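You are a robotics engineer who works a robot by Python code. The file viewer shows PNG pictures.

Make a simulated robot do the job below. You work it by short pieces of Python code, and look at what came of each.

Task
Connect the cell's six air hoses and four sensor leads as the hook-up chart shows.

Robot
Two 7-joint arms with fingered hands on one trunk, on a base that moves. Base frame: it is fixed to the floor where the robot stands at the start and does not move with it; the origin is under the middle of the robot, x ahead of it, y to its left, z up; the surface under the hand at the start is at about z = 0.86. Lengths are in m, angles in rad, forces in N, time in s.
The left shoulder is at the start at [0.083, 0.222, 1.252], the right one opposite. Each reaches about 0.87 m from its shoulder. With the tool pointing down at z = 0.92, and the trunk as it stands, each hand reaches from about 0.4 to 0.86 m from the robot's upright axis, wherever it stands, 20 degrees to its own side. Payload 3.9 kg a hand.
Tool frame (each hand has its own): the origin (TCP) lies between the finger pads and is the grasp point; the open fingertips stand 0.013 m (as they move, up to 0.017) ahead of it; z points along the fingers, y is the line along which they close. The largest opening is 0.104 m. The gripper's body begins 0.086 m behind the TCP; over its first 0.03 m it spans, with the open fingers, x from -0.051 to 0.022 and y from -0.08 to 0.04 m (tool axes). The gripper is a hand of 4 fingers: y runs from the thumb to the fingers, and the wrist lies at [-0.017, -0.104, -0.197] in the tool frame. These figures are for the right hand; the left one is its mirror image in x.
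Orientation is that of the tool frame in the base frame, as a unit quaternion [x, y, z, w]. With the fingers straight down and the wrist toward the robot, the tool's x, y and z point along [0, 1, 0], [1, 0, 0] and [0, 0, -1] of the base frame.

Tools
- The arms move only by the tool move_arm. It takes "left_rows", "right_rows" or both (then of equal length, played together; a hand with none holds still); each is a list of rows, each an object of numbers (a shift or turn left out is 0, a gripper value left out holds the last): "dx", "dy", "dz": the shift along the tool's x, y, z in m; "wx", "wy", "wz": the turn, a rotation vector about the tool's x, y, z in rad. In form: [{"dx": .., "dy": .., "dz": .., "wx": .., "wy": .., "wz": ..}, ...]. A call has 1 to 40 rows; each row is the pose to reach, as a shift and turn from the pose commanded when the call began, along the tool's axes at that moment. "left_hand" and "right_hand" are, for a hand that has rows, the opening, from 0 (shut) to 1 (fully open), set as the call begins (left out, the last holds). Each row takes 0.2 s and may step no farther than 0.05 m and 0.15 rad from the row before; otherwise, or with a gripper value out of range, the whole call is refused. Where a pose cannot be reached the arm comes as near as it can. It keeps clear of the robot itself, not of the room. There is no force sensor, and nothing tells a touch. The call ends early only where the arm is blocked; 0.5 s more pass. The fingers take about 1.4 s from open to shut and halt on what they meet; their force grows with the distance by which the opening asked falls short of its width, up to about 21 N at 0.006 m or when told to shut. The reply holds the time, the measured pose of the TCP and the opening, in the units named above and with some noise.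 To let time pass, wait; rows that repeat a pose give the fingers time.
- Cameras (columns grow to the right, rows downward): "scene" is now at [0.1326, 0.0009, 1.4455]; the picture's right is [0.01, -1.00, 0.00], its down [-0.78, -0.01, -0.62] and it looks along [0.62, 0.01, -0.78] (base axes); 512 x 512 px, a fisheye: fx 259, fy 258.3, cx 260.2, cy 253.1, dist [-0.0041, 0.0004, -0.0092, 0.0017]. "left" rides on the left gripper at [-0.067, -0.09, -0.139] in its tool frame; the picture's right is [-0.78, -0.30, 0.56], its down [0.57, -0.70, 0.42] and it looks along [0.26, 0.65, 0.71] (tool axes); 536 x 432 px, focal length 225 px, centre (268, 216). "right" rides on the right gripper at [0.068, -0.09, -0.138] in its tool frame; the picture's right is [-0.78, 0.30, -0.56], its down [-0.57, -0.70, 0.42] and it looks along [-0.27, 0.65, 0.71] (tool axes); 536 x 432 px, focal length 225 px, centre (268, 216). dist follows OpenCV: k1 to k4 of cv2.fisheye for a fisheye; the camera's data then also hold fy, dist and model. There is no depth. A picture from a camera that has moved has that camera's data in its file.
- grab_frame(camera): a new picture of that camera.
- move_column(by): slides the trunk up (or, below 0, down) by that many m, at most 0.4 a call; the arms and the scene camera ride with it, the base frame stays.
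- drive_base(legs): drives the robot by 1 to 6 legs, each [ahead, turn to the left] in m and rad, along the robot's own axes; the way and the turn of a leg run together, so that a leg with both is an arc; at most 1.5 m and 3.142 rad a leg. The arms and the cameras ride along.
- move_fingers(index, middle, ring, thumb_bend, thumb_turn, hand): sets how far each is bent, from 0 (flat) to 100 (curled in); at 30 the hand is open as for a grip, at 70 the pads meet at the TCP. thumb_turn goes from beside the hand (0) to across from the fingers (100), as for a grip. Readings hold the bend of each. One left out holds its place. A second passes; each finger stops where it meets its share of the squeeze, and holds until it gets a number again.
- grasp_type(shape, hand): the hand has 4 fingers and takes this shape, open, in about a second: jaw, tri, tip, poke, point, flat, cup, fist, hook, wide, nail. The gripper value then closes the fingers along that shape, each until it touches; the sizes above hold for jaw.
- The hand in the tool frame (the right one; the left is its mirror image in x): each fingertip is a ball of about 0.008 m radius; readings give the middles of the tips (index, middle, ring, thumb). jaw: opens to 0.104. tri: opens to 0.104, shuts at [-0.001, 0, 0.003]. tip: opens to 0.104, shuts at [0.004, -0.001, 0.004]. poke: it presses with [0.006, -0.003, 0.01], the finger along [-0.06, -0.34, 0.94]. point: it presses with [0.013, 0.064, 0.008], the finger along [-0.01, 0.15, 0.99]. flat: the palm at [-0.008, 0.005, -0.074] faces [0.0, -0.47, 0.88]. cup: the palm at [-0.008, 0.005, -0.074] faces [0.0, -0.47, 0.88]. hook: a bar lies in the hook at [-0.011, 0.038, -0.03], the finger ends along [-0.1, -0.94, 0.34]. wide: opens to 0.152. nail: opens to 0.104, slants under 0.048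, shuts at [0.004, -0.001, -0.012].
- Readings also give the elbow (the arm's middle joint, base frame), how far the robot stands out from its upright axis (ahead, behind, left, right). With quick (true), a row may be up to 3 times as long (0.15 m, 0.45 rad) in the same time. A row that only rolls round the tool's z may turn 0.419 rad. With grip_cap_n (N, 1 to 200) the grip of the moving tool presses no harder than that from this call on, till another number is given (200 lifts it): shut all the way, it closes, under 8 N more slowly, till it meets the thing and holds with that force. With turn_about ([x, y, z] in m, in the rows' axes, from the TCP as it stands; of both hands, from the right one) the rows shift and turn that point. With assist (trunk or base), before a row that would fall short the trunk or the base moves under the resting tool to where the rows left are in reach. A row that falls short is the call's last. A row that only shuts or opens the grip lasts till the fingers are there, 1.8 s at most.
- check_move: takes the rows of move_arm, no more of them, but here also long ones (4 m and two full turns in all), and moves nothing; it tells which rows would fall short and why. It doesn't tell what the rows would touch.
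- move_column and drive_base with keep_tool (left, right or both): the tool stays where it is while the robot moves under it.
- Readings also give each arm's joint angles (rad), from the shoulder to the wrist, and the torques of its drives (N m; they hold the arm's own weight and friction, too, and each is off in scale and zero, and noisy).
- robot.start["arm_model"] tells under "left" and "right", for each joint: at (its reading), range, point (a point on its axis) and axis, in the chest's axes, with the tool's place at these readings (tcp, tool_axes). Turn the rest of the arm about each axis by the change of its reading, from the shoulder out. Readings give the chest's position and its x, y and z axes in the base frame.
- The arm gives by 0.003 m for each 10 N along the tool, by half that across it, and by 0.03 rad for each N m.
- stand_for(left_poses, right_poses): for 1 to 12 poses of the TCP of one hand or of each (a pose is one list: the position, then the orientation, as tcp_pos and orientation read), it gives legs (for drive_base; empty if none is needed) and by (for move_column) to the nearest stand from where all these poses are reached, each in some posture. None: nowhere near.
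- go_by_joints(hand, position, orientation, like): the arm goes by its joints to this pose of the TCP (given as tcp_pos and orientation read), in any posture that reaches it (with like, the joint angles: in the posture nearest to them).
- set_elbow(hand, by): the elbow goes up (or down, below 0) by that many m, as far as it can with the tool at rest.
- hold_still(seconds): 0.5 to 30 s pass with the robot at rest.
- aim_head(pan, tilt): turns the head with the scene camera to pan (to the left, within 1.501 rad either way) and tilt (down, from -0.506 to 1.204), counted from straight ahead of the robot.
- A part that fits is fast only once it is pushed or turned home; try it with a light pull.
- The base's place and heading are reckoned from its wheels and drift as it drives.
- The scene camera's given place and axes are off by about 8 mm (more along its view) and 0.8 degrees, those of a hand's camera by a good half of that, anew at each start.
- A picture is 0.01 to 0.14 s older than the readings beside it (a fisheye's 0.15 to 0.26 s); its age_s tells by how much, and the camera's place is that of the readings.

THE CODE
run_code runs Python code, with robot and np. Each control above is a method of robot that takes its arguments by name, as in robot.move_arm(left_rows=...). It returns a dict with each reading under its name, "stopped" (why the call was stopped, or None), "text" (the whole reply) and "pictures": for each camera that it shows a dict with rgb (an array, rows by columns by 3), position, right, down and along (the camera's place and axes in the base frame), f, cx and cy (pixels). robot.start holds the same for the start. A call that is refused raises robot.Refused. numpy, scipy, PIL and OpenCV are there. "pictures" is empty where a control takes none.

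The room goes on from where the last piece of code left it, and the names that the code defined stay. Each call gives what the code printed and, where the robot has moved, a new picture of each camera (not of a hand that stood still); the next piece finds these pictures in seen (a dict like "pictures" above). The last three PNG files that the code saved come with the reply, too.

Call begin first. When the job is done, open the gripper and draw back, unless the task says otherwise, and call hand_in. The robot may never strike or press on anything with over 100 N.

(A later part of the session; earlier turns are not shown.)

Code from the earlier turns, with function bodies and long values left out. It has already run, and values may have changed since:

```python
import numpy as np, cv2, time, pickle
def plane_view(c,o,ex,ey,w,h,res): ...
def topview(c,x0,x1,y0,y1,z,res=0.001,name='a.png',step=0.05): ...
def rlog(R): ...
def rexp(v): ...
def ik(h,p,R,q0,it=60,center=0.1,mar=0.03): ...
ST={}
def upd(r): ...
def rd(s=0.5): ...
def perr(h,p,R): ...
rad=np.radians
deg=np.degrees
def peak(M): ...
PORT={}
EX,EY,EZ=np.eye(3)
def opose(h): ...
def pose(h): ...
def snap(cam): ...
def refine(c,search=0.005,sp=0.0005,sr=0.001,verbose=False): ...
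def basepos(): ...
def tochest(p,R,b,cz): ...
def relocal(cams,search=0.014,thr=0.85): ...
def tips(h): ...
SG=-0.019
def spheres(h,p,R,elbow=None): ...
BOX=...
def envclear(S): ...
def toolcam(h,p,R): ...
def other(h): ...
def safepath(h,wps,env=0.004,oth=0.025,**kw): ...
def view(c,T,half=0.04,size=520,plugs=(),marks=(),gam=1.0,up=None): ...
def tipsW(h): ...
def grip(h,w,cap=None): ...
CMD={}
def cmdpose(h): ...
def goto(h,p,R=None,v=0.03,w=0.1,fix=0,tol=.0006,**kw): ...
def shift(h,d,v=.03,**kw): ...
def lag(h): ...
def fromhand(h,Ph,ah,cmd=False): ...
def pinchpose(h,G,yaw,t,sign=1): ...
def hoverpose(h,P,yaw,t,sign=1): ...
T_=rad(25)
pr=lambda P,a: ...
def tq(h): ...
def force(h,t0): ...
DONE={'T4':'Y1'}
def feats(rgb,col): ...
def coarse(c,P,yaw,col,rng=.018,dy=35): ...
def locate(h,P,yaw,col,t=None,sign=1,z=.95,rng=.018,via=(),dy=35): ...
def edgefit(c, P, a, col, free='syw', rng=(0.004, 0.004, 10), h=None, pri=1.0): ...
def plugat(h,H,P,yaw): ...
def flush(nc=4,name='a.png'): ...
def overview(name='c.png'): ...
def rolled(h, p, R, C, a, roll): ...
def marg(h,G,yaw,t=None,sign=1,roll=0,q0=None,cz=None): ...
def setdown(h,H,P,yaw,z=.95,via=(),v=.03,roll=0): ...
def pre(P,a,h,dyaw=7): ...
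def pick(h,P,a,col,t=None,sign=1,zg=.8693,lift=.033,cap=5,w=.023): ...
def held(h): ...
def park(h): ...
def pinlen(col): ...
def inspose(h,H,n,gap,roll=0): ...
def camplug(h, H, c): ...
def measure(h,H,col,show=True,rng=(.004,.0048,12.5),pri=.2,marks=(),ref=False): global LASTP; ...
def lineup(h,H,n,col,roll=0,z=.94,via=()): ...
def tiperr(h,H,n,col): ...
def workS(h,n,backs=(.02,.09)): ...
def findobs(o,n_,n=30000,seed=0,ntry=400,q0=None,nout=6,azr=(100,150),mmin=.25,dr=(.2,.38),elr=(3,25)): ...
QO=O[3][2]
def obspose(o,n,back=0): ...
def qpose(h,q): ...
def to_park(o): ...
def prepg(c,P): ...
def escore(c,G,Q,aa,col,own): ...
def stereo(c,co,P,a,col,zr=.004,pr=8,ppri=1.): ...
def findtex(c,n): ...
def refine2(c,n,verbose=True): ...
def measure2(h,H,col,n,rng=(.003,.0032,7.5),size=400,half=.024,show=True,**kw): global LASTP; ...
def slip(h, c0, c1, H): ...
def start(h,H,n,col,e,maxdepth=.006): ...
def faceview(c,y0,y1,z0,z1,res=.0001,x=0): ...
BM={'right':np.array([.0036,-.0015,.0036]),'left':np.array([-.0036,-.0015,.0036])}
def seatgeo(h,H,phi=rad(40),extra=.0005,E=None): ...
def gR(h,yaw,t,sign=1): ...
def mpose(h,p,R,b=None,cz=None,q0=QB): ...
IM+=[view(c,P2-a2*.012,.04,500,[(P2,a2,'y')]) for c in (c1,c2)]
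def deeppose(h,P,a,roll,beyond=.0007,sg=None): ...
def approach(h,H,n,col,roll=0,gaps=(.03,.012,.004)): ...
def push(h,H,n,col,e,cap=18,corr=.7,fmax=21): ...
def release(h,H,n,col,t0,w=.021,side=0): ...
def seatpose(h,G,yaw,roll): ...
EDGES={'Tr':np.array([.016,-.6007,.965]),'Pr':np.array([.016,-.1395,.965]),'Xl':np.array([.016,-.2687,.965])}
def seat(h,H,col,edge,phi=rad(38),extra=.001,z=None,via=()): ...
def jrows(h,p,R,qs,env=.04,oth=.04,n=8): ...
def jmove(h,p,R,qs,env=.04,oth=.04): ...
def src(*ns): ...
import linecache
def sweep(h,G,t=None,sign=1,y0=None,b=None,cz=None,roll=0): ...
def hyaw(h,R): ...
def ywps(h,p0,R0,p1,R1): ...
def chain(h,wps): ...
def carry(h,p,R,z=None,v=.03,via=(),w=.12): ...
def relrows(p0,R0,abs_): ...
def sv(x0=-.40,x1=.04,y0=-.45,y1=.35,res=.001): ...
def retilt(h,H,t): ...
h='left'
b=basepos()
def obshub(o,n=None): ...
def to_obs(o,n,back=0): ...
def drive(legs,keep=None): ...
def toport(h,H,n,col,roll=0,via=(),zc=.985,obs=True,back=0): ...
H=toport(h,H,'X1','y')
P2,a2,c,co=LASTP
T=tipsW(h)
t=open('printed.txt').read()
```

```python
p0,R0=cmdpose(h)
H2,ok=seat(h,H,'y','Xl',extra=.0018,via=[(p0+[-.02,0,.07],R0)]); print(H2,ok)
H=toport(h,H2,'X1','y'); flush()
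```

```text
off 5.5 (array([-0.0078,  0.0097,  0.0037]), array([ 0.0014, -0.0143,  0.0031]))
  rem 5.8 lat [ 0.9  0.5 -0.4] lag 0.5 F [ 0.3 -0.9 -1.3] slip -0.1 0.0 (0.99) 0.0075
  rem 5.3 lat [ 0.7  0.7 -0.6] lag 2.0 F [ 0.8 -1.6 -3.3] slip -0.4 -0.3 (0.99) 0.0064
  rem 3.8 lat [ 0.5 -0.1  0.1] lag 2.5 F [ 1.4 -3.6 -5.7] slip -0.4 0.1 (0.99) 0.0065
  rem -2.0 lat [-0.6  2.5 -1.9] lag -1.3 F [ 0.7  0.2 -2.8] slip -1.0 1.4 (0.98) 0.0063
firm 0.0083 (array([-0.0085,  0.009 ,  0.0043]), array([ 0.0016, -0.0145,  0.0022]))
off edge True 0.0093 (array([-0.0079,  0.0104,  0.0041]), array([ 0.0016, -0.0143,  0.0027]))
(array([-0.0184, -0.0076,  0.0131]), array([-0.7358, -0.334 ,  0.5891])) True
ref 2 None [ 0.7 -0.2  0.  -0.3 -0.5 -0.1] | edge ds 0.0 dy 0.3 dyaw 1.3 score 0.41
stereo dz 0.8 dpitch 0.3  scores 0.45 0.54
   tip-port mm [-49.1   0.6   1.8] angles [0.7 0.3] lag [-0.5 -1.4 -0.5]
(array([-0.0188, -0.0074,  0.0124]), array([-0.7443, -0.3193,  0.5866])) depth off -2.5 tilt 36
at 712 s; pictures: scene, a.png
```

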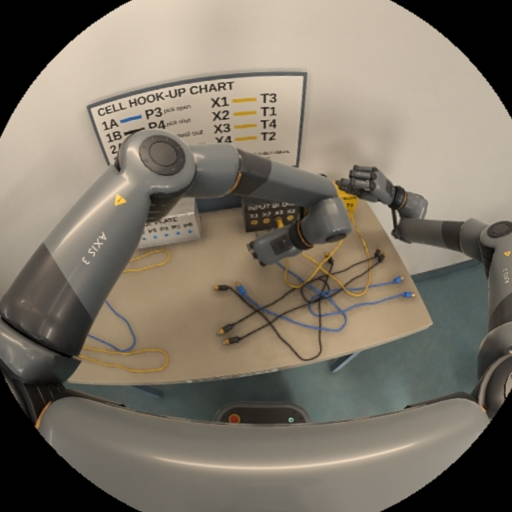

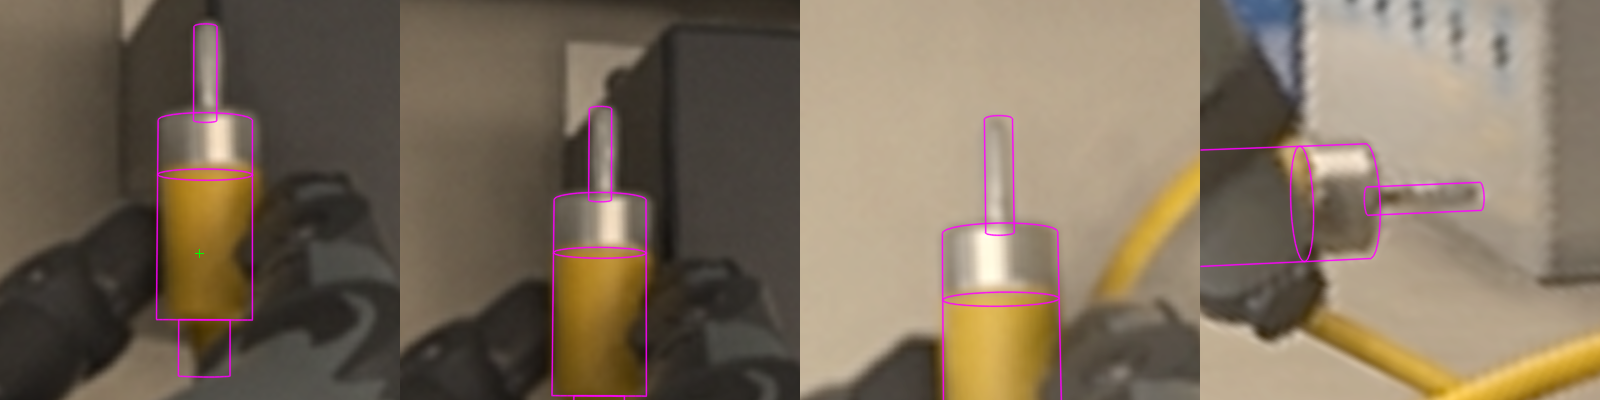

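```python
H,e=approach(h,H,'X1','y'); flush()
```

```text
ref 2 None [-0.4  0.1  0.   0.   0.2  0.4] | edge ds -0.2 dy -1.0 dyaw 5.1 score 0.37
stereo dz 1.4 dpitch -0.1  scores 0.41 0.47
   tip-port mm [-29.7   1.    0. ] angles [ 5.7 -0.3] lag [-0.9  0.   1.4]
ref 2 None [-0.  -0.3 -0.6 -0.7  0.2  0.6] | edge ds 0.2 dy 0.2 dyaw -1.0 score 0.36
stereo dz -1.2 dpitch 0.6  scores 0.39 0.49
   tip-port mm [-12.7  -0.8  -0.6] angles [-1.5  0.6] lag [0.4 0.6 0.1]
ref 2 0.93 [ 0.4 -0.   0.1 -0.  -0.3 -0. ] | edge ds 0.0 dy 0.1 dyaw -0.5 score 0.38
stereo dz -1.1 dpitch -2.4  scores 0.41 0.55
   tip-port mm [-3.2  1.8 -1.3] angles [ 0.  -2.1] lag [ 0.3 -0.3  1. ]
at 716 s; pictures: scene, left, a.png
```

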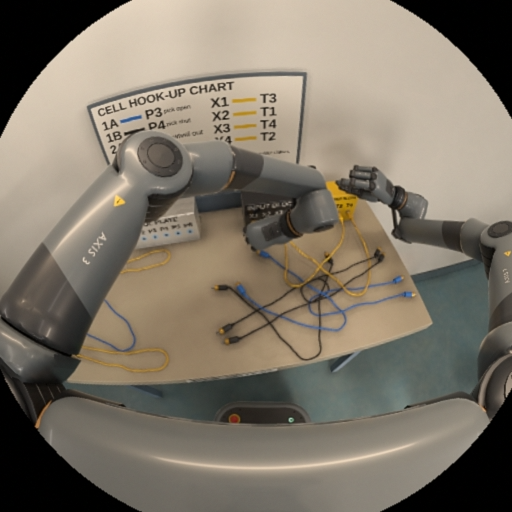

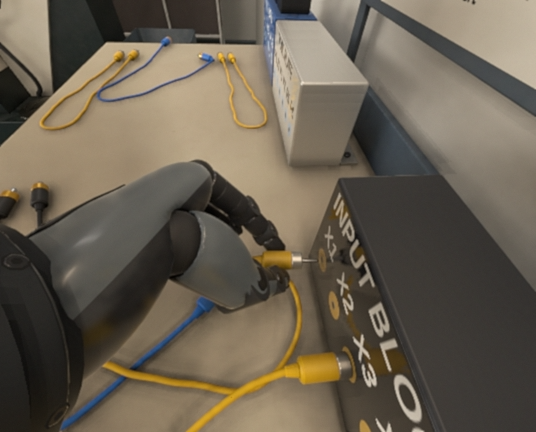

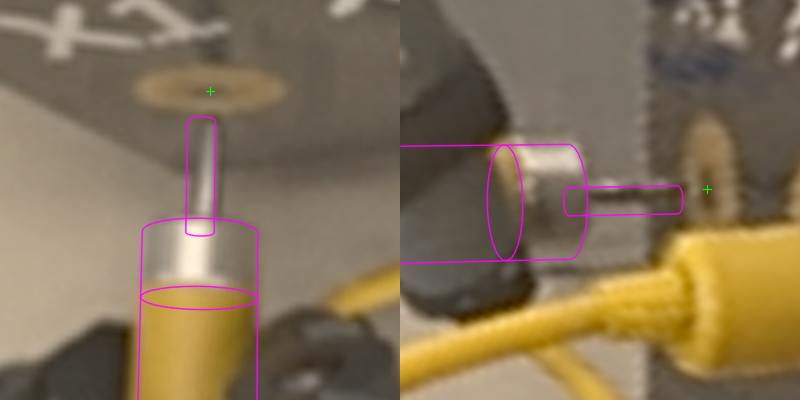

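```python
g,t0=push(h,H,'X1','y',e,corr=.7); flush()
```

```text
gap 13.2 slip 0.7 -0.4 (0.99) lag [ 0.6 -1.3  1. ] F [ 1.1 -0.8 -0.6]
 gap 10.1 slip 0.9 0.6 (0.98) lag [ 0.3 -1.   2.3] F [ 2.1 -2.3 -0.5]
 gap 9.2 slip 1.8 0.7 (0.98) lag [1.5 0.1 2.1] F [ 4.1 -3.7 -1.4]
 gap 8.3 slip 2.2 0.6 (0.99) lag [ 3.2 -0.1  1.3] F [ 5.  -4.2 -0.8]
 gap 5.9 slip 2.4 0.8 (0.99) lag [ 3.6 -0.6  0.6] F [ 8.4 -3.1 -1.3]
 gap 6.6 slip 3.1 0.8 (0.99) lag [ 6.6 -0.7  0. ] F [11.2 -4.4  0.6]
 gap 6.0 slip 4.7 1.0 (0.99) lag [7.4 0.7 0.5] F [14.5 -4.   0.5]
 gap 5.4 slip 6.0 1.2 (0.00) lag [8.6 0.7 1.2] F [18.2 -4.5 -0.5]
plug moved
at 723 s; pictures: scene, left, a.png
```

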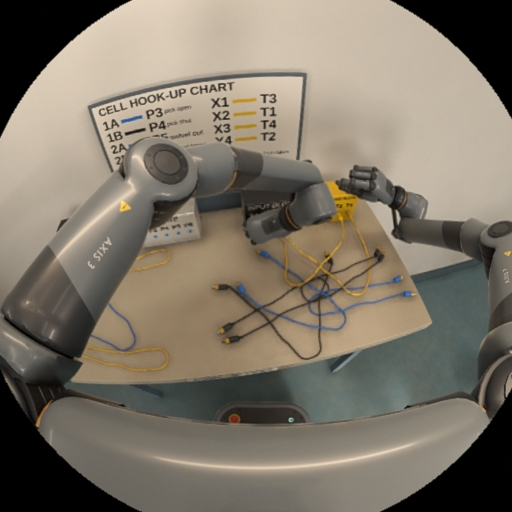

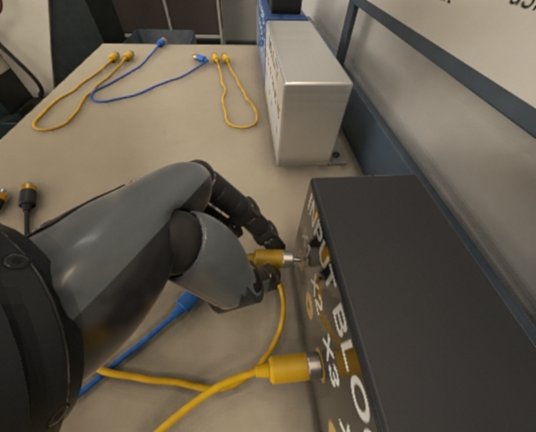

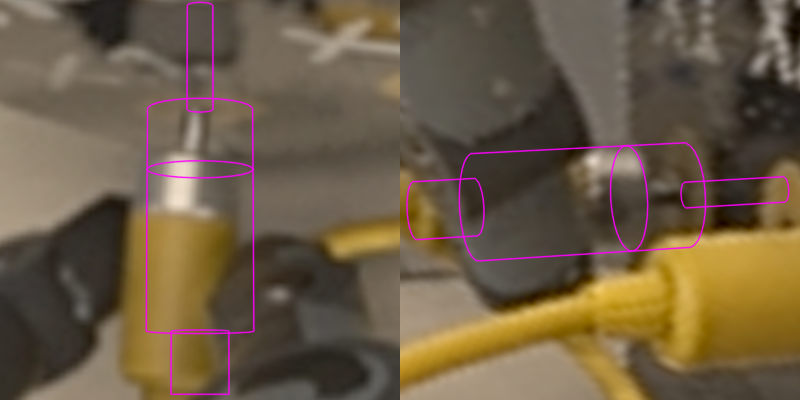

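```python
def inview(h,n,col,gap=0):
    c=refine2(snap(h),n,False); co=refine(snap(other(h)))
    for cc in (c,co): IM.append(view(cc,PORT[n]-[.012,0,0],.026,400,[(PORT[n]-[gap,0,0],EX,col)],gam=.75))
    return c,co
print(tips(h),ST['left_gripper_width'])
shift(h,[0,-.0022,0],v=.0015); print(lag(h),force(h,t0)); inview(h,'X1','y',.006)
shift(h,[0.001,-.001,0],v=.0015); print(lag(h),force(h,t0)); inview(h,'X1','y',.006); flush()
```

```text
(array([-0.0077,  0.0097,  0.0039]), array([ 0.0049, -0.0088,  0.0013])) 0.007
[ 7.5 -1.1  0.4] [16.4 -5.6 -0.2]
[ 5.2 -1.6  1.2] [11.8 -5.8 -0.5]
at 724 s; pictures: scene, left, a.png
```

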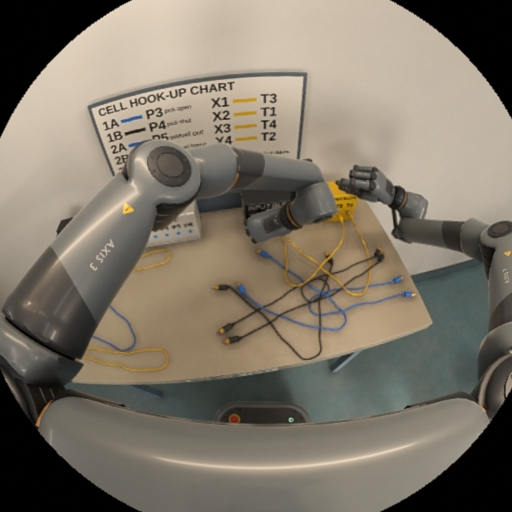

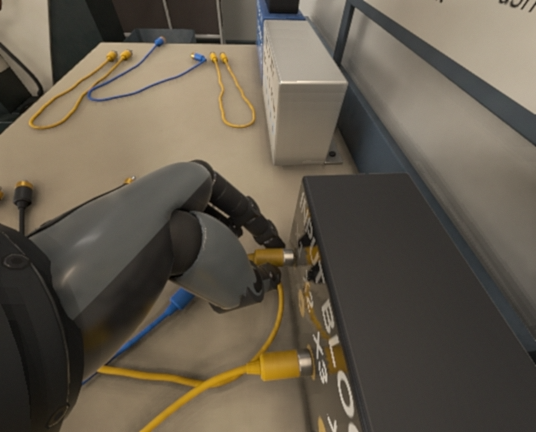

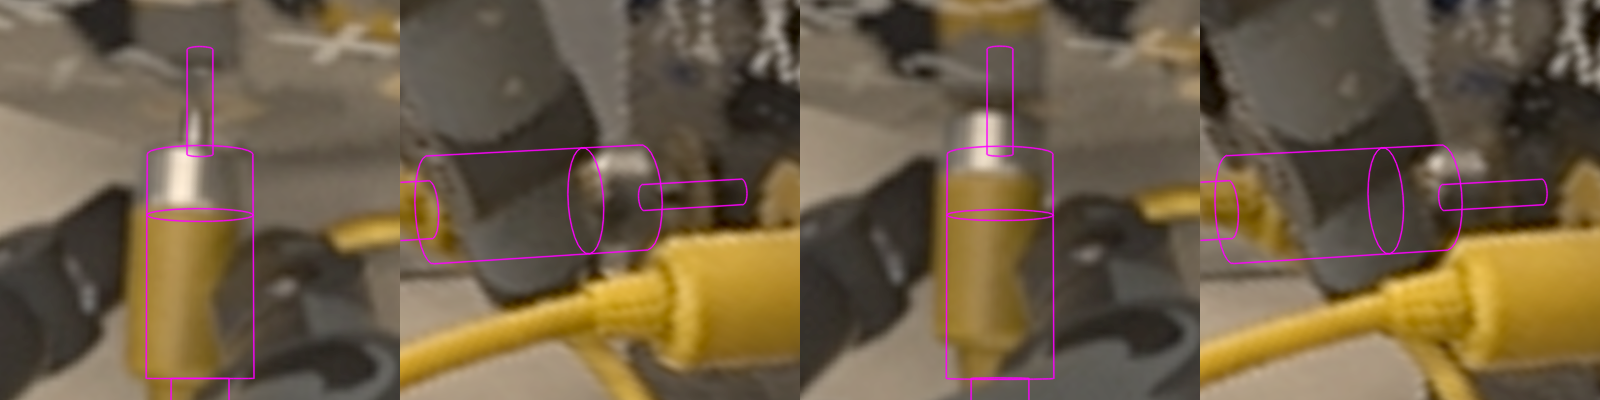

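```python
shift(h,[0.0025,0,0],v=.0015); print(lag(h),force(h,t0)); inview(h,'X1','y',0)
release(h,H,'X1','y',t0,w=.021); DONE['X1']='Y2'; print(DONE); inview(h,'X1','y',0); flush(5)
```

```text
[ 6.5 -0.8  1.7] [13.5 -5.4 -1. ]
pull F [-3.4 -2.5  0.6] from [ 3.  -4.2 -0.7] moved -1.7
edge ds 1.4 dy 0.5 dyaw -2.9 score 0.40
X1 collar gap mm -1.4
{'T4': 'Y1', 'X3': 'Y1', 'T3': 'Y2', 'X1': 'Y2'}
at 730 s; pictures: scene, left, a.png
```

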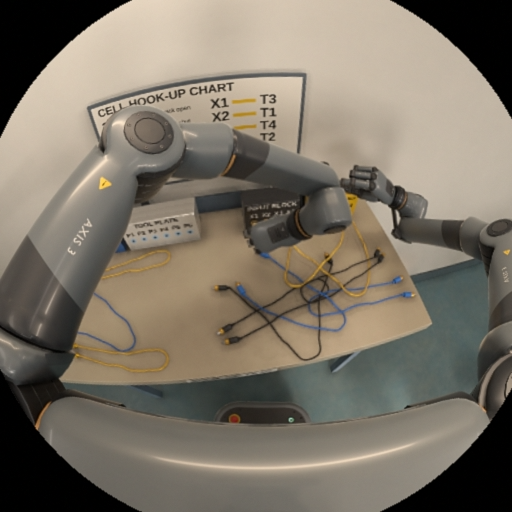

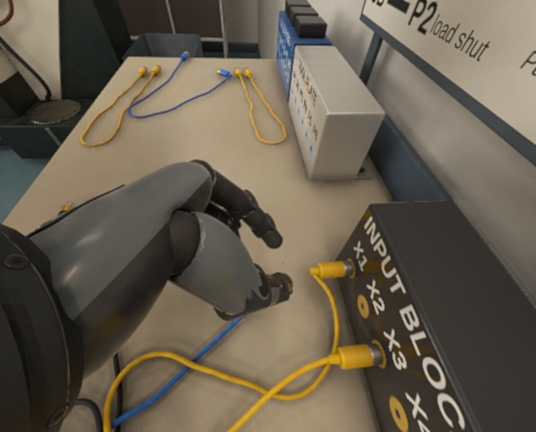

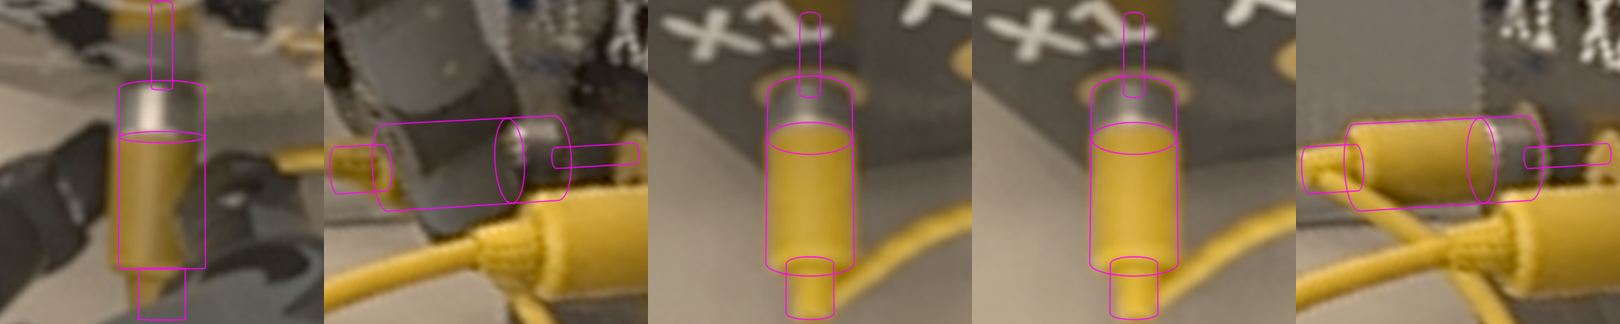

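```python
def slip(h,c0,c1,H):
    tc=toolcam(h,np.zeros(3),np.eye(3)); P,a=H; v=tc['position']-P; n=np.cross(a,v); n/=np.linalg.norm(n); res=.0002
    def pv(c,m,mb,mn): return plane_view(dict(tc,rgb=c['rgb']),P+a*(.001+m*res)+n*(.006+mn*res),-n,-a,61+2*mn,66+m+mb,res).astype(np.float32)
    M=cv2.matchTemplate(pv(c1,20,52,25),pv(c0,0,0,0),cv2.TM_CCOEFF_NORMED); i,j,sc=peak(M)
    return (j-20)*res,(i-25)*res,sc
def inview(h,n,col,gap=0,size=400):
    c=refine2(snap(h),n,False); co=refine(snap(other(h)))
    for cc in (c,co): IM.append(view(cc,PORT[n]-[.012,0,0],.026,size,[(PORT[n]-[gap,0,0],EX,col)],gam=.75))
    return c,co
def push(h,H,n,col,e,cap=18,corr=.7,fmax=19,comp=.4):
    L=pinlen(col); x0=fromhand(h,*H)[0][0]; c0=snap(h); sd=1 if h=='right' else -1
    shift(h,[.002,-corr*e[1],-corr*e[2]],v=.002); t0=tq(h); g=L-e[0]-.002; nh=0; done=0; s=(0,0,1)
    for i in range(16):
        step=.003 if g>.002 else .0025
        dy=max(0,min(comp*(s[0]+.0005),.003)-done) if g<L-.003 else 0; done+=dy
        shift(h,[step,sd*dy,0],v=.002)
        if cap and g-step<L-.001: grip(h,0,cap=cap); cap=None
        c=snap(h); s=slip(h,c0,c,H); gp=g; g=L-e[0]-(fromhand(h,*H)[0][0]-x0-s[0]); F=force(h,t0)
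        print(' gap %.1f slip %.1f %.1f (%.2f)'%(g*1000,s[0]*1000,s[1]*1000,s[2]),'lag',lag(h),'F',F)
        if s[2]<.5 or abs(s[1])>.0035: print('plug moved'); break
        if g>L-.003 and (F[0]>5 or s[0]>.0022): print('blocked at the mouth'); break
        if g<.0015 and gp-g<.0009: nh+=1
        if nh>=2 or (nh and F[0]>15) or F[0]>fmax or s[0]>.008: break
    inview(h,n,col)
    return g,t0
seat.__defaults__=(rad(38),.0025,None,())
def parkboth():
    hs=sorted(('left','right'),key=lambda k:np.linalg.norm(rlog(cmdpose(k)[1].T@obshub(k)[1])))
    for k in hs: to_park(k)
def to_park(o):
    if np.linalg.norm(rlog(cmdpose(o)[1].T@obshub(o)[1]))<.3:
        hp,hR=obshub(o); s=1 if o=='left' else -1; hp[1]=s*max(s*hp[1],s*cmdpose(o)[0][1]+.08)
        safepath(o,[(cmdpose(o)[0]+[-.03,0,.03],cmdpose(o)[1]),(hp,hR)],env=.02)
        if o!=getattr(to_park,'stay',None): jmove(o,*park(o),[1.1,1.9,-1.3,1.85,-1.8,.87,-1.5])
    else: carry(o,*park(o),z=1.0)
def park(h):
    b=basepos(); s=1 if h=='left' else -1; G=rexp(EZ*b[2])@[.46,s*.46,0]+[b[0],b[1],1.05]; G[0]=min(G[0],-.18)
    return pinchpose(h,G,b[2]-s*rad(40),T_)
carry('left',*park('left'),z=1.03); to_park('right')
b=basepos()
for th in (20,30,40):
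    b2=(b[0],b[1],rad(th)); print(th,sweep('right',[-.075,.22],b=b2,y0=100)); print('   Pr',mpose('right',*seatgeo('right',(np.array([.0172,-.0059,.0149]),np.array([.7947,-.1984,.5736])),rad(38),.002,EDGES['Pr'])[:2],b=b2))
overview()
```

```text
sim left: env 0.066 other 0.097 jmar 0.03 err 0.0475 [ 1.46  2.54 -1.63  2.41 -1.84  0.88 -1.56]
left hand would fall short: row 5 (row 5: joint 4 at its end (1 is at the shoulder); short by 0.108 m and 0.192 rad; another posture of the arm reaches the last pose; with assist the robot looks for a place from which the rows are in reach)
Traceback (most recent call last):
  File "code129", line 39, in <module>
    carry('left',*park('left'),z=1.03); to_park('right')
    ~~~~~^^^^^^^^^^^^^^^^^^^^^^^^^^^^^
  File "code108", line 23, in carry
    return safepath(h,chain(h,wps),v=v,w=w)
  File "code30", line 11, in safepath
    simpath(h,wps); print(t); raise Stop('path refused')
                              ^^^^^^^^^^^^^^^^^^^^^^^^^^
Stop: path refused
at 730 s; pictures: scene
```

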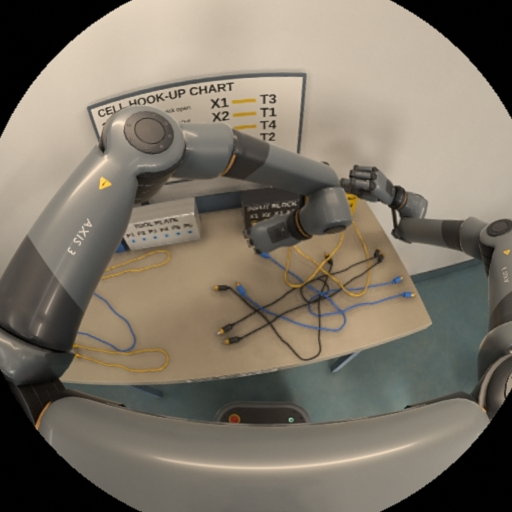

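```python
def park(h):
    b=basepos(); s=1 if h=='left' else -1; th=b[2]+s*rad(45)
    while b[0]+.66*np.cos(th)>-.17: th+=s*.02
    G=np.array([b[0]+.66*np.cos(th),b[1]+.66*np.sin(th),1.05])
    return pinchpose(h,G,th-s*rad(80),T_)
carry('left',*park('left'),z=1.03); to_park('right')
b=basepos()
for th in (20,30,40):
    b2=(b[0],b[1],rad(th)); print(th,sweep('right',[-.075,.22],b=b2,y0=100)); print('   Pr',mpose('right',*seatgeo('right',(np.array([.0172,-.0059,.0149]),np.array([.7947,-.1984,.5736])),rad(38),.002,EDGES['Pr'])[:2],b=b2))
overview(); print(ST['left_joint angles'],ST['right_joint angles'],ST['stands out'])
```

```text
sim left: env 0.066 other 0.097 jmar 0.03 err 0.0445 [ 1.31  2.54 -1.61  2.19 -1.83  0.86 -1.45]
left hand would fall short: row 4 (row 4: joint 2 at its end (1 is at the shoulder); short by 0.048 m and 0.052 rad; another posture of the arm reaches the last pose; with assist the robot looks for a place from which the rows are in reach)
Traceback (most recent call last):
  File "code130", line 6, in <module>
    carry('left',*park('left'),z=1.03); to_park('right')
    ~~~~~^^^^^^^^^^^^^^^^^^^^^^^^^^^^^
  File "code108", line 23, in carry
    return safepath(h,chain(h,wps),v=v,w=w)
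  File "code30", line 11, in safepath
    simpath(h,wps); print(t); raise Stop('path refused')
                              ^^^^^^^^^^^^^^^^^^^^^^^^^^
Stop: path refused
at 730 s; pictures: scene
```

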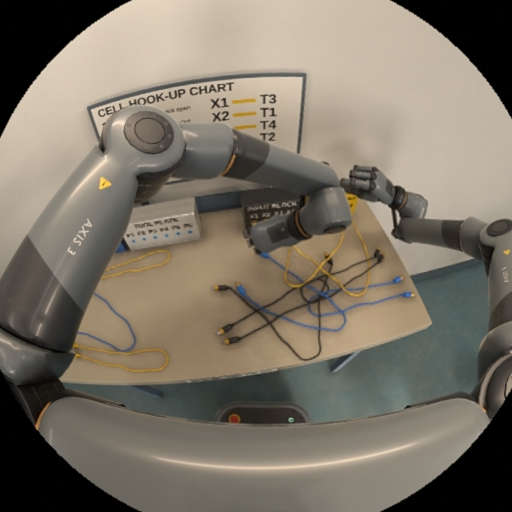

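```python
QP=[1.1,1.9,-1.3,1.85,-1.8,.87,-1.5]
def park(h):
    b=basepos(); s=1 if h=='left' else -1; best=None
    for be in (30,36,42,48):
        for r in (.56,.62,.68):
            th=b[2]+s*rad(be); G=np.array([b[0]+r*np.cos(th),b[1]+r*np.sin(th),1.07])
            if G[0]>-.11: continue
            for yw in (-20,-40):
                p,R=pinchpose(h,G,b[2]+s*rad(yw),T_); q,e,m=ik(h,*tochest(p,R,b,ST['chest position'][2]),QP,it=30,center=.03)
                sc=min(m,.3)+be*.003
                if e<1e-3 and (best is None or sc>best[0]): best=(sc,p,R,be,r,yw,m)
    print('park',h,np.round(best[3:],2)); return best[1:3]
carry('left',*park('left'),z=1.03); to_park('right')
b=basepos()
for th in (20,30,40):
    b2=(b[0],b[1],rad(th)); print(th,sweep('right',[-.075,.22],b=b2,y0=100)); print('   Pr',mpose('right',*seatgeo('right',(np.array([.0172,-.0059,.0149]),np.array([.7947,-.1984,.5736])),rad(38),.002,EDGES['Pr'])[:2],b=b2))
overview(); print(ST['left_joint angles'],ST['right_joint angles'],ST['stands out'])
```

```text
park left [ 48.     0.62 -20.     0.21]
park right [ 48.     0.68 -20.     0.34]
20 100:0.33 120:0.44 140:0.29
   Pr 0.79(q4 1.6)
30 80:0.49 100:0.66 120:0.77 140:0.67
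   Pr 0.73(q4 1.8)
40 60:0.60 80:0.79 100:0.75 120:0.80 140:0.93
   Pr 0.59(q4 1.9)
[2.11, 2.436, -2.051, 2.309, -2.145, 1.442, -1.194] [1.623, 2.231, -1.691, 2.091, -1.988, 1.204, -1.164] [0.47, 0.235, 0.545, 0.557]
at 744 s; pictures: scene, right, left, c.png
```

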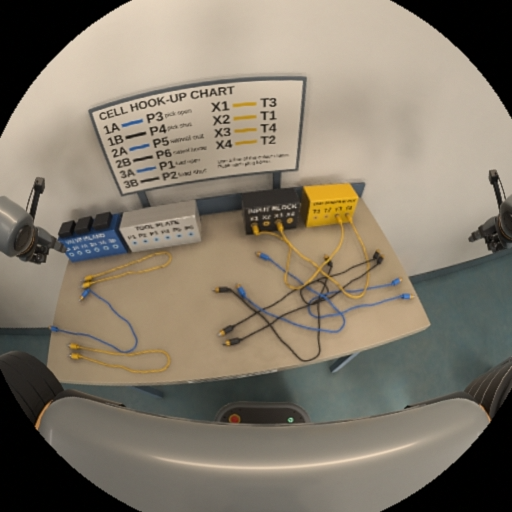

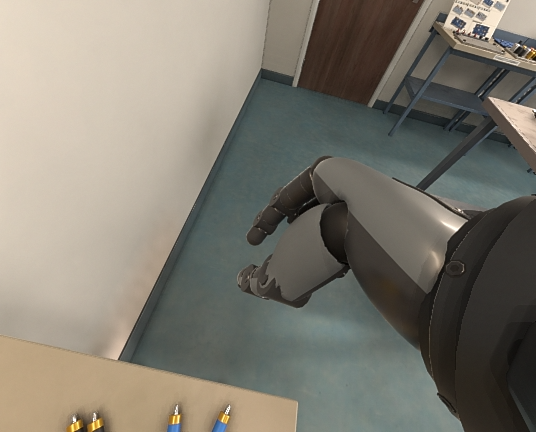

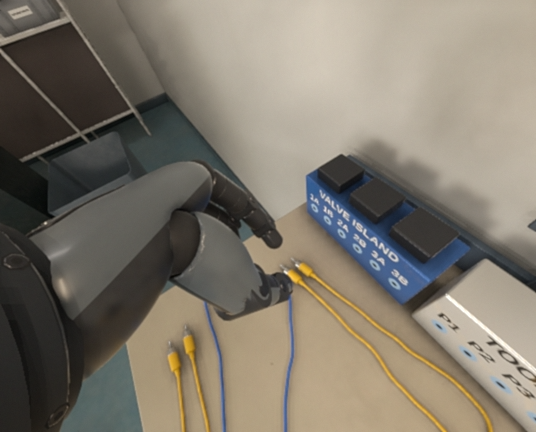

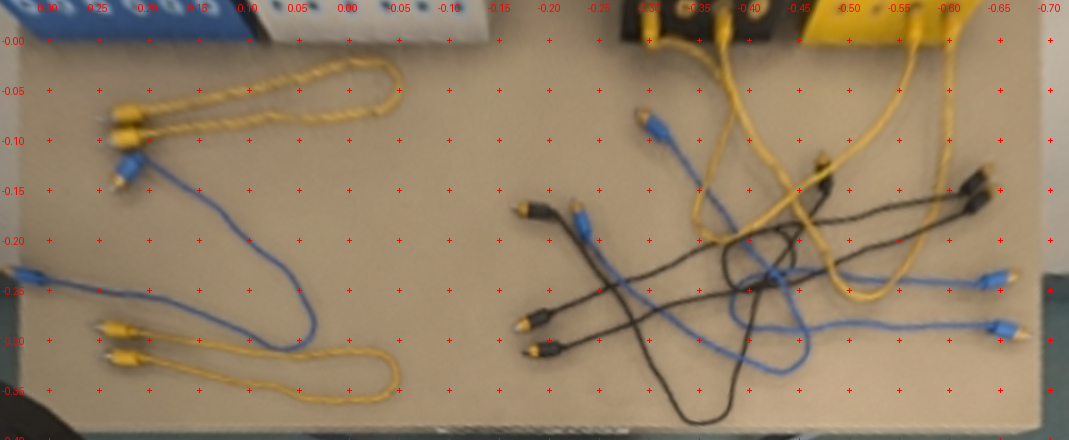

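```python
HL=(np.array([-0.0188,-0.0074,0.0124]),np.array([-0.7443,-0.3193,0.5866])); b=basepos()
EDGES['Ll']=np.array([-.12,.33,.86])
for th in (0,10,20,30):
    b2=(b[0],b[1],rad(th)); print('heading',th)
    print('  ins',[(n,mpose('left',*inspose('left',HL,n,0,rad(-5)),b=b2)[:4],mpose('left',*inspose('left',HL,n,.06,rad(-5)),b=b2)[:4],mpose('right',*obspose('right',n),q0=QO,b=b2)[:4]) for n in ('1A','3B','P3','P6')])
    print('  seatL',mpose('left',*seatgeo('left',HL,rad(38),.002,EDGES['Ll'])[:2],b=b2),' pick',sweep('left',[-.235,.31],b=b2))
p,R=seatgeo('left',HL,rad(38),.0,EDGES['Ll'])[:2]; print(envclear(spheres('left',p,R)).round(3))
c=snap('left'); IM.append(np.array(topview(c,-.2,.06,.2,.38,.86,.0004,None,.02))); IM.append(np.array(topview(c,-.03,.08,.08,.34,.985,.0004,None,.02))); flush()
```

```text
heading 0
  ins [('1A', '0.54', '0.46', '0.54'), ('3B', '0.56', '0.50', '0.96'), ('P3', '0.49', '0.46', '0.93'), ('P6', '0.43', '0.43', '1.00')]
  seatL 0.83(q4 1.4)  pick -100:0.19 -80:0.41 -60:0.49 -40:0.30 -20:0.38 0:0.45 20:0.56 40:0.44 60:0.36 80:0.33 100:0.32 120:0.30 140:0.31 160:0.36 180:0.48 200:0.68
heading 10
  ins [('1A', '0.61', '0.52', '0.69'), ('3B', '0.60', '0.55', '0.82'), ('P3', '0.51', '0.49', '0.77'), ('P6', '0.42', '0.42', '0.85')]
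  seatL 1.08(q4 1.3)  pick -60:0.69 -40:0.41 -20:0.42 0:0.51 20:0.51 40:0.40 60:0.36 80:0.33 100:0.29 120:0.25 140:0.23 160:0.28 180:0.41 200:0.61
heading 20
  ins [('1A', '0.68', '0.59', '0.83'), ('3B', '0.64', '0.59', '0.67'), ('P3', '0.49', '0.51', '0.64'), ('P6', '0.17', '0.30', '0.74')]
  seatL 1.14(q4 1.2)  pick -60:0.78 -40:0.48 -20:0.44 0:0.51 20:0.51 40:0.43 60:0.38 80:0.31 100:0.24 120:0.16 140:0.06
heading 30
  ins [('1A', '0.72', '0.66', '0.76'), ('3B', '0.54', '0.63', '0.55'), ('P3', '0.21', '0.37', '0.55'), ('P6', '-', '0.08', '0.47')]
  seatL 0.95(q4 1.0)  pick -60:0.90 -40:0.54 -20:0.46 0:0.55 20:0.55 40:0.46 60:0.38 80:0.27 100:0.14
[0.01  0.008 0.029 0.047 0.062 0.029 0.004 0.016 0.033 0.054 0.07  0.041 0.072 0.111 0.148 0.128]
at 744 s; pictures: a.png
```

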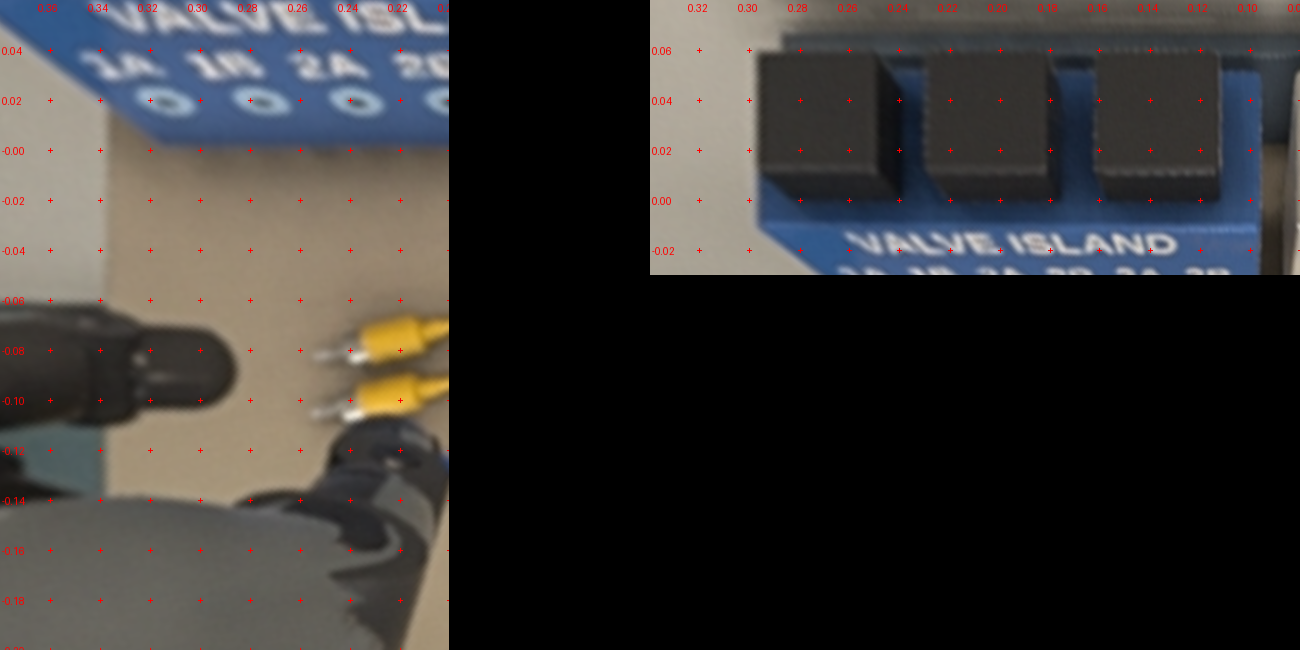

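```python
BOX[0][1][1]=.338
drive([[0,float(rad(18))]])
h='left'; carry(h,*hoverpose(h,np.array([-.15,.2,.93]),rad(0),T_),z=1.02); rd()
relocal([snap('left'),snap('scene')]); print(basepos())
c=refine(snap('left'),verbose=True); IM.append(np.array(topview(c,-.2,.06,.2,.38,.86,.0004,None,.02))); flush(); overview()
```

```text
drive None [-0.627 -0.205  0.119]
[['1A', '1B', '2A', '2B', '3A'], []] [ 1.7 -1.1 -3.2] cost 0.3
[['1A', '1B', '2A', '2B', '3A'], []] [-0. -0. -0.] cost 0.3
(np.float64(-0.6283169919269008), np.float64(-0.20620589402176198), np.float64(0.12179403688052136))
refine left ['1A', '1B', '2A', '2B'] [ 0.   0.  -0.2 -0.1  0.1 -0.1] res 0.03
at 749 s; pictures: scene, right, left, a.png, c.png
```

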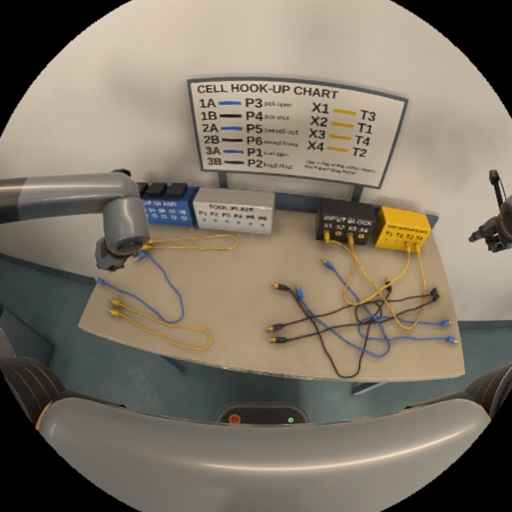

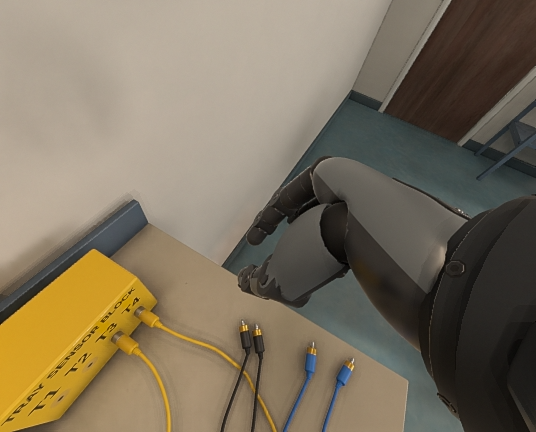

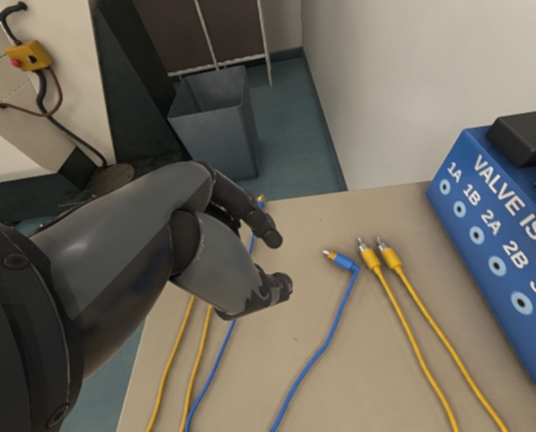

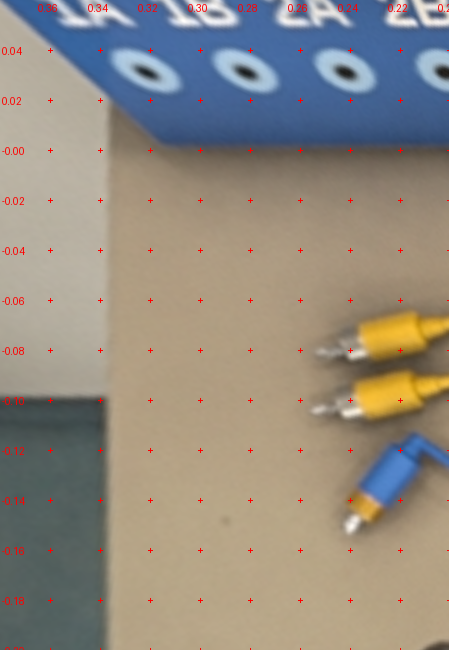

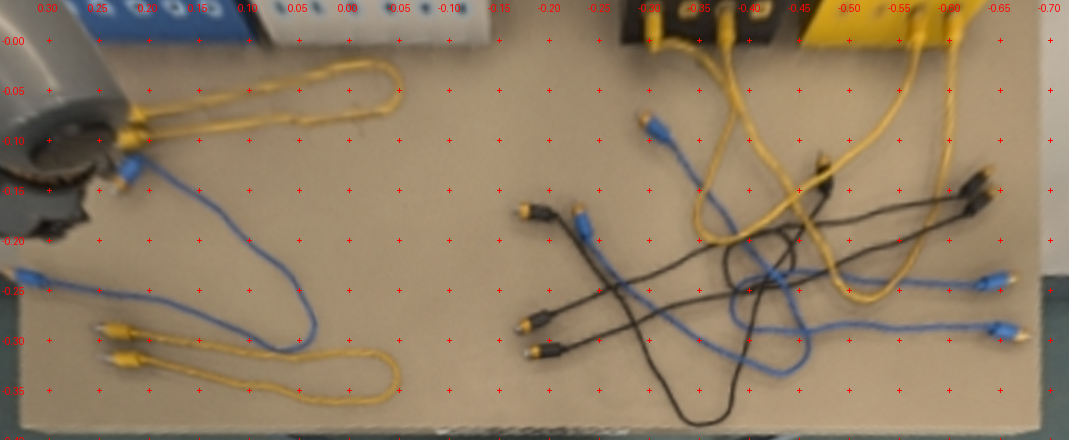

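```python
P,a,ok=locate(h,[-.232,.342],rad(80),'b',z=.96); assert ok
H=pick(h,P,a,'b',zg=.8692); print(held(h))
EDGES['Ll']=np.array([-.17,.337,.86])
p,R,d,off,H2=seatgeo(h,retilt(h,H,rad(35)),rad(38),.0025,EDGES['Ll']); print(envclear(spheres(h,p,R)).round(3))
carry(h,p+d*.03,R,z=.92,v=.02); print(held(h)); H=measure(h,H,'b'); print(H)
c=snap(h); IM.append(np.array(topview(c,-.22,-.06,.26,.42,.86,.0004,None,.02))); flush()
```

```text
located [-0.234   0.3375] yaw 76.2 coarse 0.083 fit 0.102 moved 0.9 mm
down [0.  0.6 0.4] closed 0.0112 up 0.0121 0.0258
edge ds -1.1 dy -0.1 dyaw -3.9 score 0.44
H (array([-0.0174, -0.0073,  0.0143]), array([-0.8365, -0.3605,  0.4128]))
True
[0.007 0.006 0.026 0.044 0.059 0.026 0.003 0.013 0.032 0.053 0.069 0.039 0.072 0.112 0.149 0.167]
True
edge ds 0.1 dy -0.9 dyaw 3.4 score 0.50
(array([-0.0175, -0.0072,  0.0142]), array([-0.8663, -0.3186,  0.3848]))
at 763 s; pictures: scene, left, a.png
```

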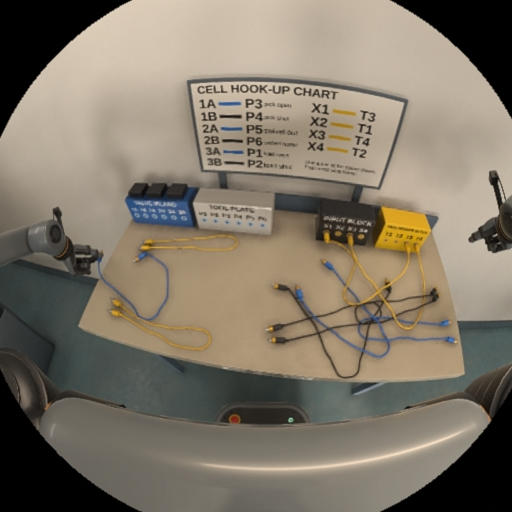

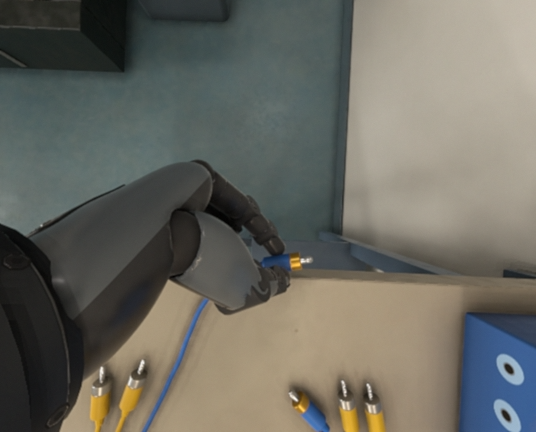

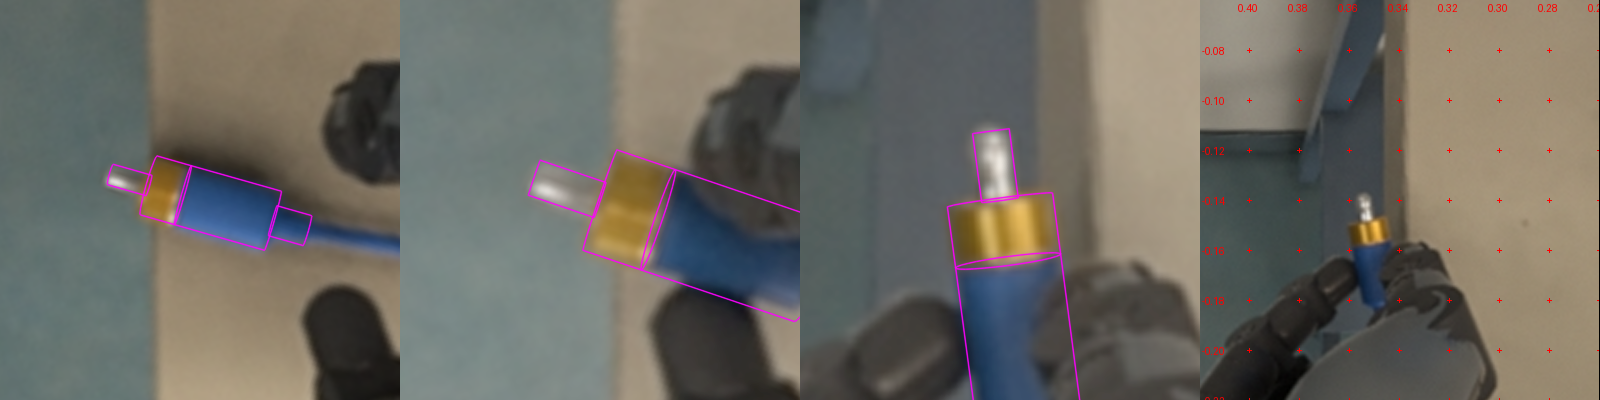

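```python
def seat(h,H,col,edge,phi=rad(38),extra=.0025,via=(),tilt=35,direct=False):
    if tilt: H=retilt(h,H,rad(tilt))
    E=EDGES[edge]; p,R,d,off,H2=seatgeo(h,H,phi,extra,E); off+=extra
    safepath(h,chain(h,list(via)+([] if direct else [(p+[-.07,0,0]+d*.025,R)])+[(p+d*.022,R)])); assert held(h)
    goto(h,p+d*(off+.005),R,v=.006); e=perr(h,p+d*(off+.005),R)[0]
    goto(h,cmdpose(h)[0]+.8*e-d*.002,R,v=.002); t0=tq(h); c0=snap(h); l0=-lag(h)@d
    shift(h,-d*.004,v=.0015); grip(h,0,cap=2); print('off %.1f'%(off*1000),tips(h))
    for i in range(9):
        e=perr(h,p,R)[0]; rem=-e@d; c=snap(h); s=slip(h,c0,c,H); F=force(h,t0)
        print('  rem %.1f'%(rem*1000),'lat',((e-d*(e@d))*1000).round(1),'lag %.1f'%(-lag(h)@d),'F',F,'slip %.1f %.1f (%.2f)'%(s[0]*1000,s[1]*1000,s[2]),ST[h+'_gripper_width'])
        if rem<.001 or -lag(h)@d-l0>10 or np.linalg.norm(F)>17: break
        shift(h,-d*min(rem,.002)+.3*(e-d*(e@d)),v=.0015)
    IM.append(view(c,E+[.008,0,0],.03,400,[fromhand(h,*H2)+(col,)],[E]))
    ok=rem<.0025
    if ok: shift(h,d*max(-lag(h)@d-l0-1.5,0)/1000,v=.002); grip(h,0,cap=10); print('firm',ST[h+'_gripper_width'],tips(h))
    else: grip(h,0,cap=5)
    shift(h,d*.02,v=.006); print('off edge',ok,ST[h+'_gripper_width'],tips(h))
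    IM.append(view(snap(h),fromhand(h,*H2)[0],.03,400,[fromhand(h,*H2)+(col,)]))
    return (H2 if ok else H),ok
EDGES['Ll']=np.array([-.17,.3372,.86])
H,ok=seat(h,H,'b','Ll',tilt=33,direct=True); print(H); flush()
```

```text
off 6.5 (array([-0.0078,  0.0098,  0.0043]), array([-0.0005, -0.0138,  0.0027]))
  rem 7.5 lat [-0.6  0.  -0. ] lag 1.6 F [-0.9 -2.4 -1.8] slip -0.9 -0.4 (0.95) 0.0105
  rem 7.2 lat [-0.3 -0.   0. ] lag 3.2 F [-1.1 -3.7 -3.7] slip -1.1 -0.4 (0.95) 0.0091
  rem 3.3 lat [ 0.6  0.6 -0.5] lag 1.3 F [-0.2 -0.3 -4.3] slip -1.6 0.0 (0.95) 0.0096
  rem 2.3 lat [ 0.2  0.8 -0.7] lag 2.3 F [ 0.1  0.2 -4. ] slip -1.5 0.2 (0.95) 0.0096
  rem -2.0 lat [ 1.  -1.1  0.8] lag 0.1 F [-0.2 -0.2  0.7] slip -1.5 3.9 (0.94) 0.0092
firm 0.0091 (array([-0.0081,  0.0091,  0.0044]), array([-0.0006, -0.0133,  0.0019]))
off edge True 0.0091 (array([-0.0081,  0.0091,  0.0044]), array([-0.0002, -0.0119,  0.0023]))
(array([-0.0195, -0.0076,  0.0117]), array([-0.7813, -0.3036,  0.5453]))
at 772 s; pictures: scene, left, a.png
```

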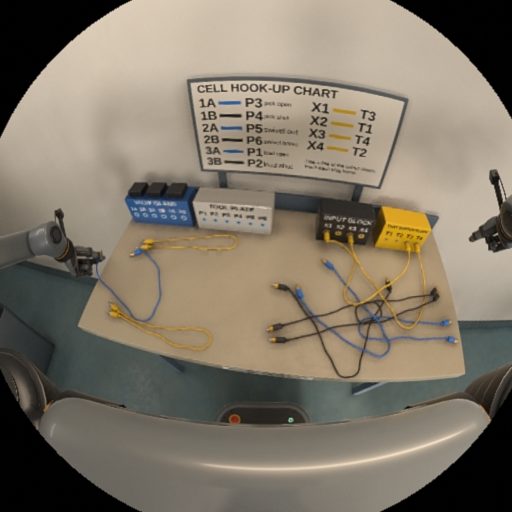

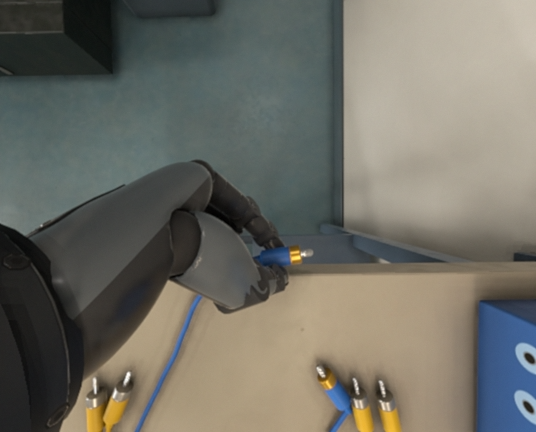

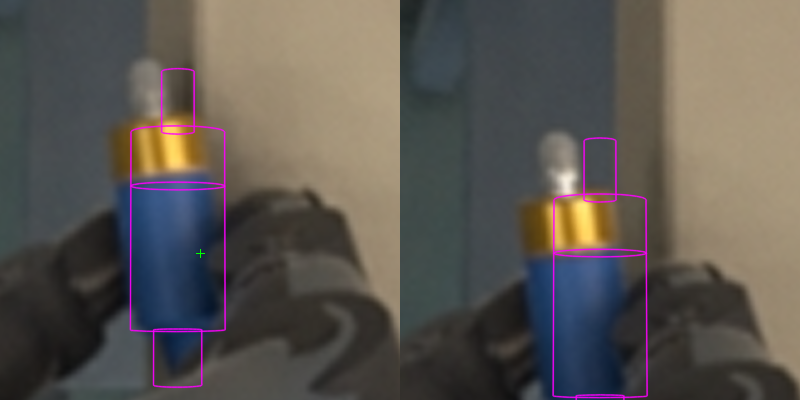

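```python
d=np.array([0,np.sin(rad(38)),np.cos(rad(38))]); R=cmdpose(h)[1]
H=(H[0]+R.T@d*.006,H[1]); H=measure(h,H,'b',rng=(.004,.004,12.5)); print(H)
p0,R0=cmdpose(h)
H=toport(h,H,'1A','b',via=[(p0+[0,0,.06],R0)],zc=.95); P2,a2,c,co=LASTP
T=tipsW(h); IM.append(view(co,P2+[-.015,0,0.005],.035,400,[(P2,a2,'b')],T,gam=.6)); flush(); print(tips(h))
```

```text
edge ds -1.4 dy -0.6 dyaw 6.9 score 0.51
(array([-0.0226, -0.0066,  0.0051]), array([-0.8449, -0.2199,  0.4876]))
Traceback (most recent call last):
  File "code136", line 4, in <module>
    H=toport(h,H,'1A','b',via=[(p0+[0,0,.06],R0)],zc=.95); P2,a2,c,co=LASTP
  File "code122", line 4, in toport
    safepath(h,wps,v=.025); assert held(h)
                                   ~~~~^^^
AssertionError
at 775 s; pictures: scene, left
```

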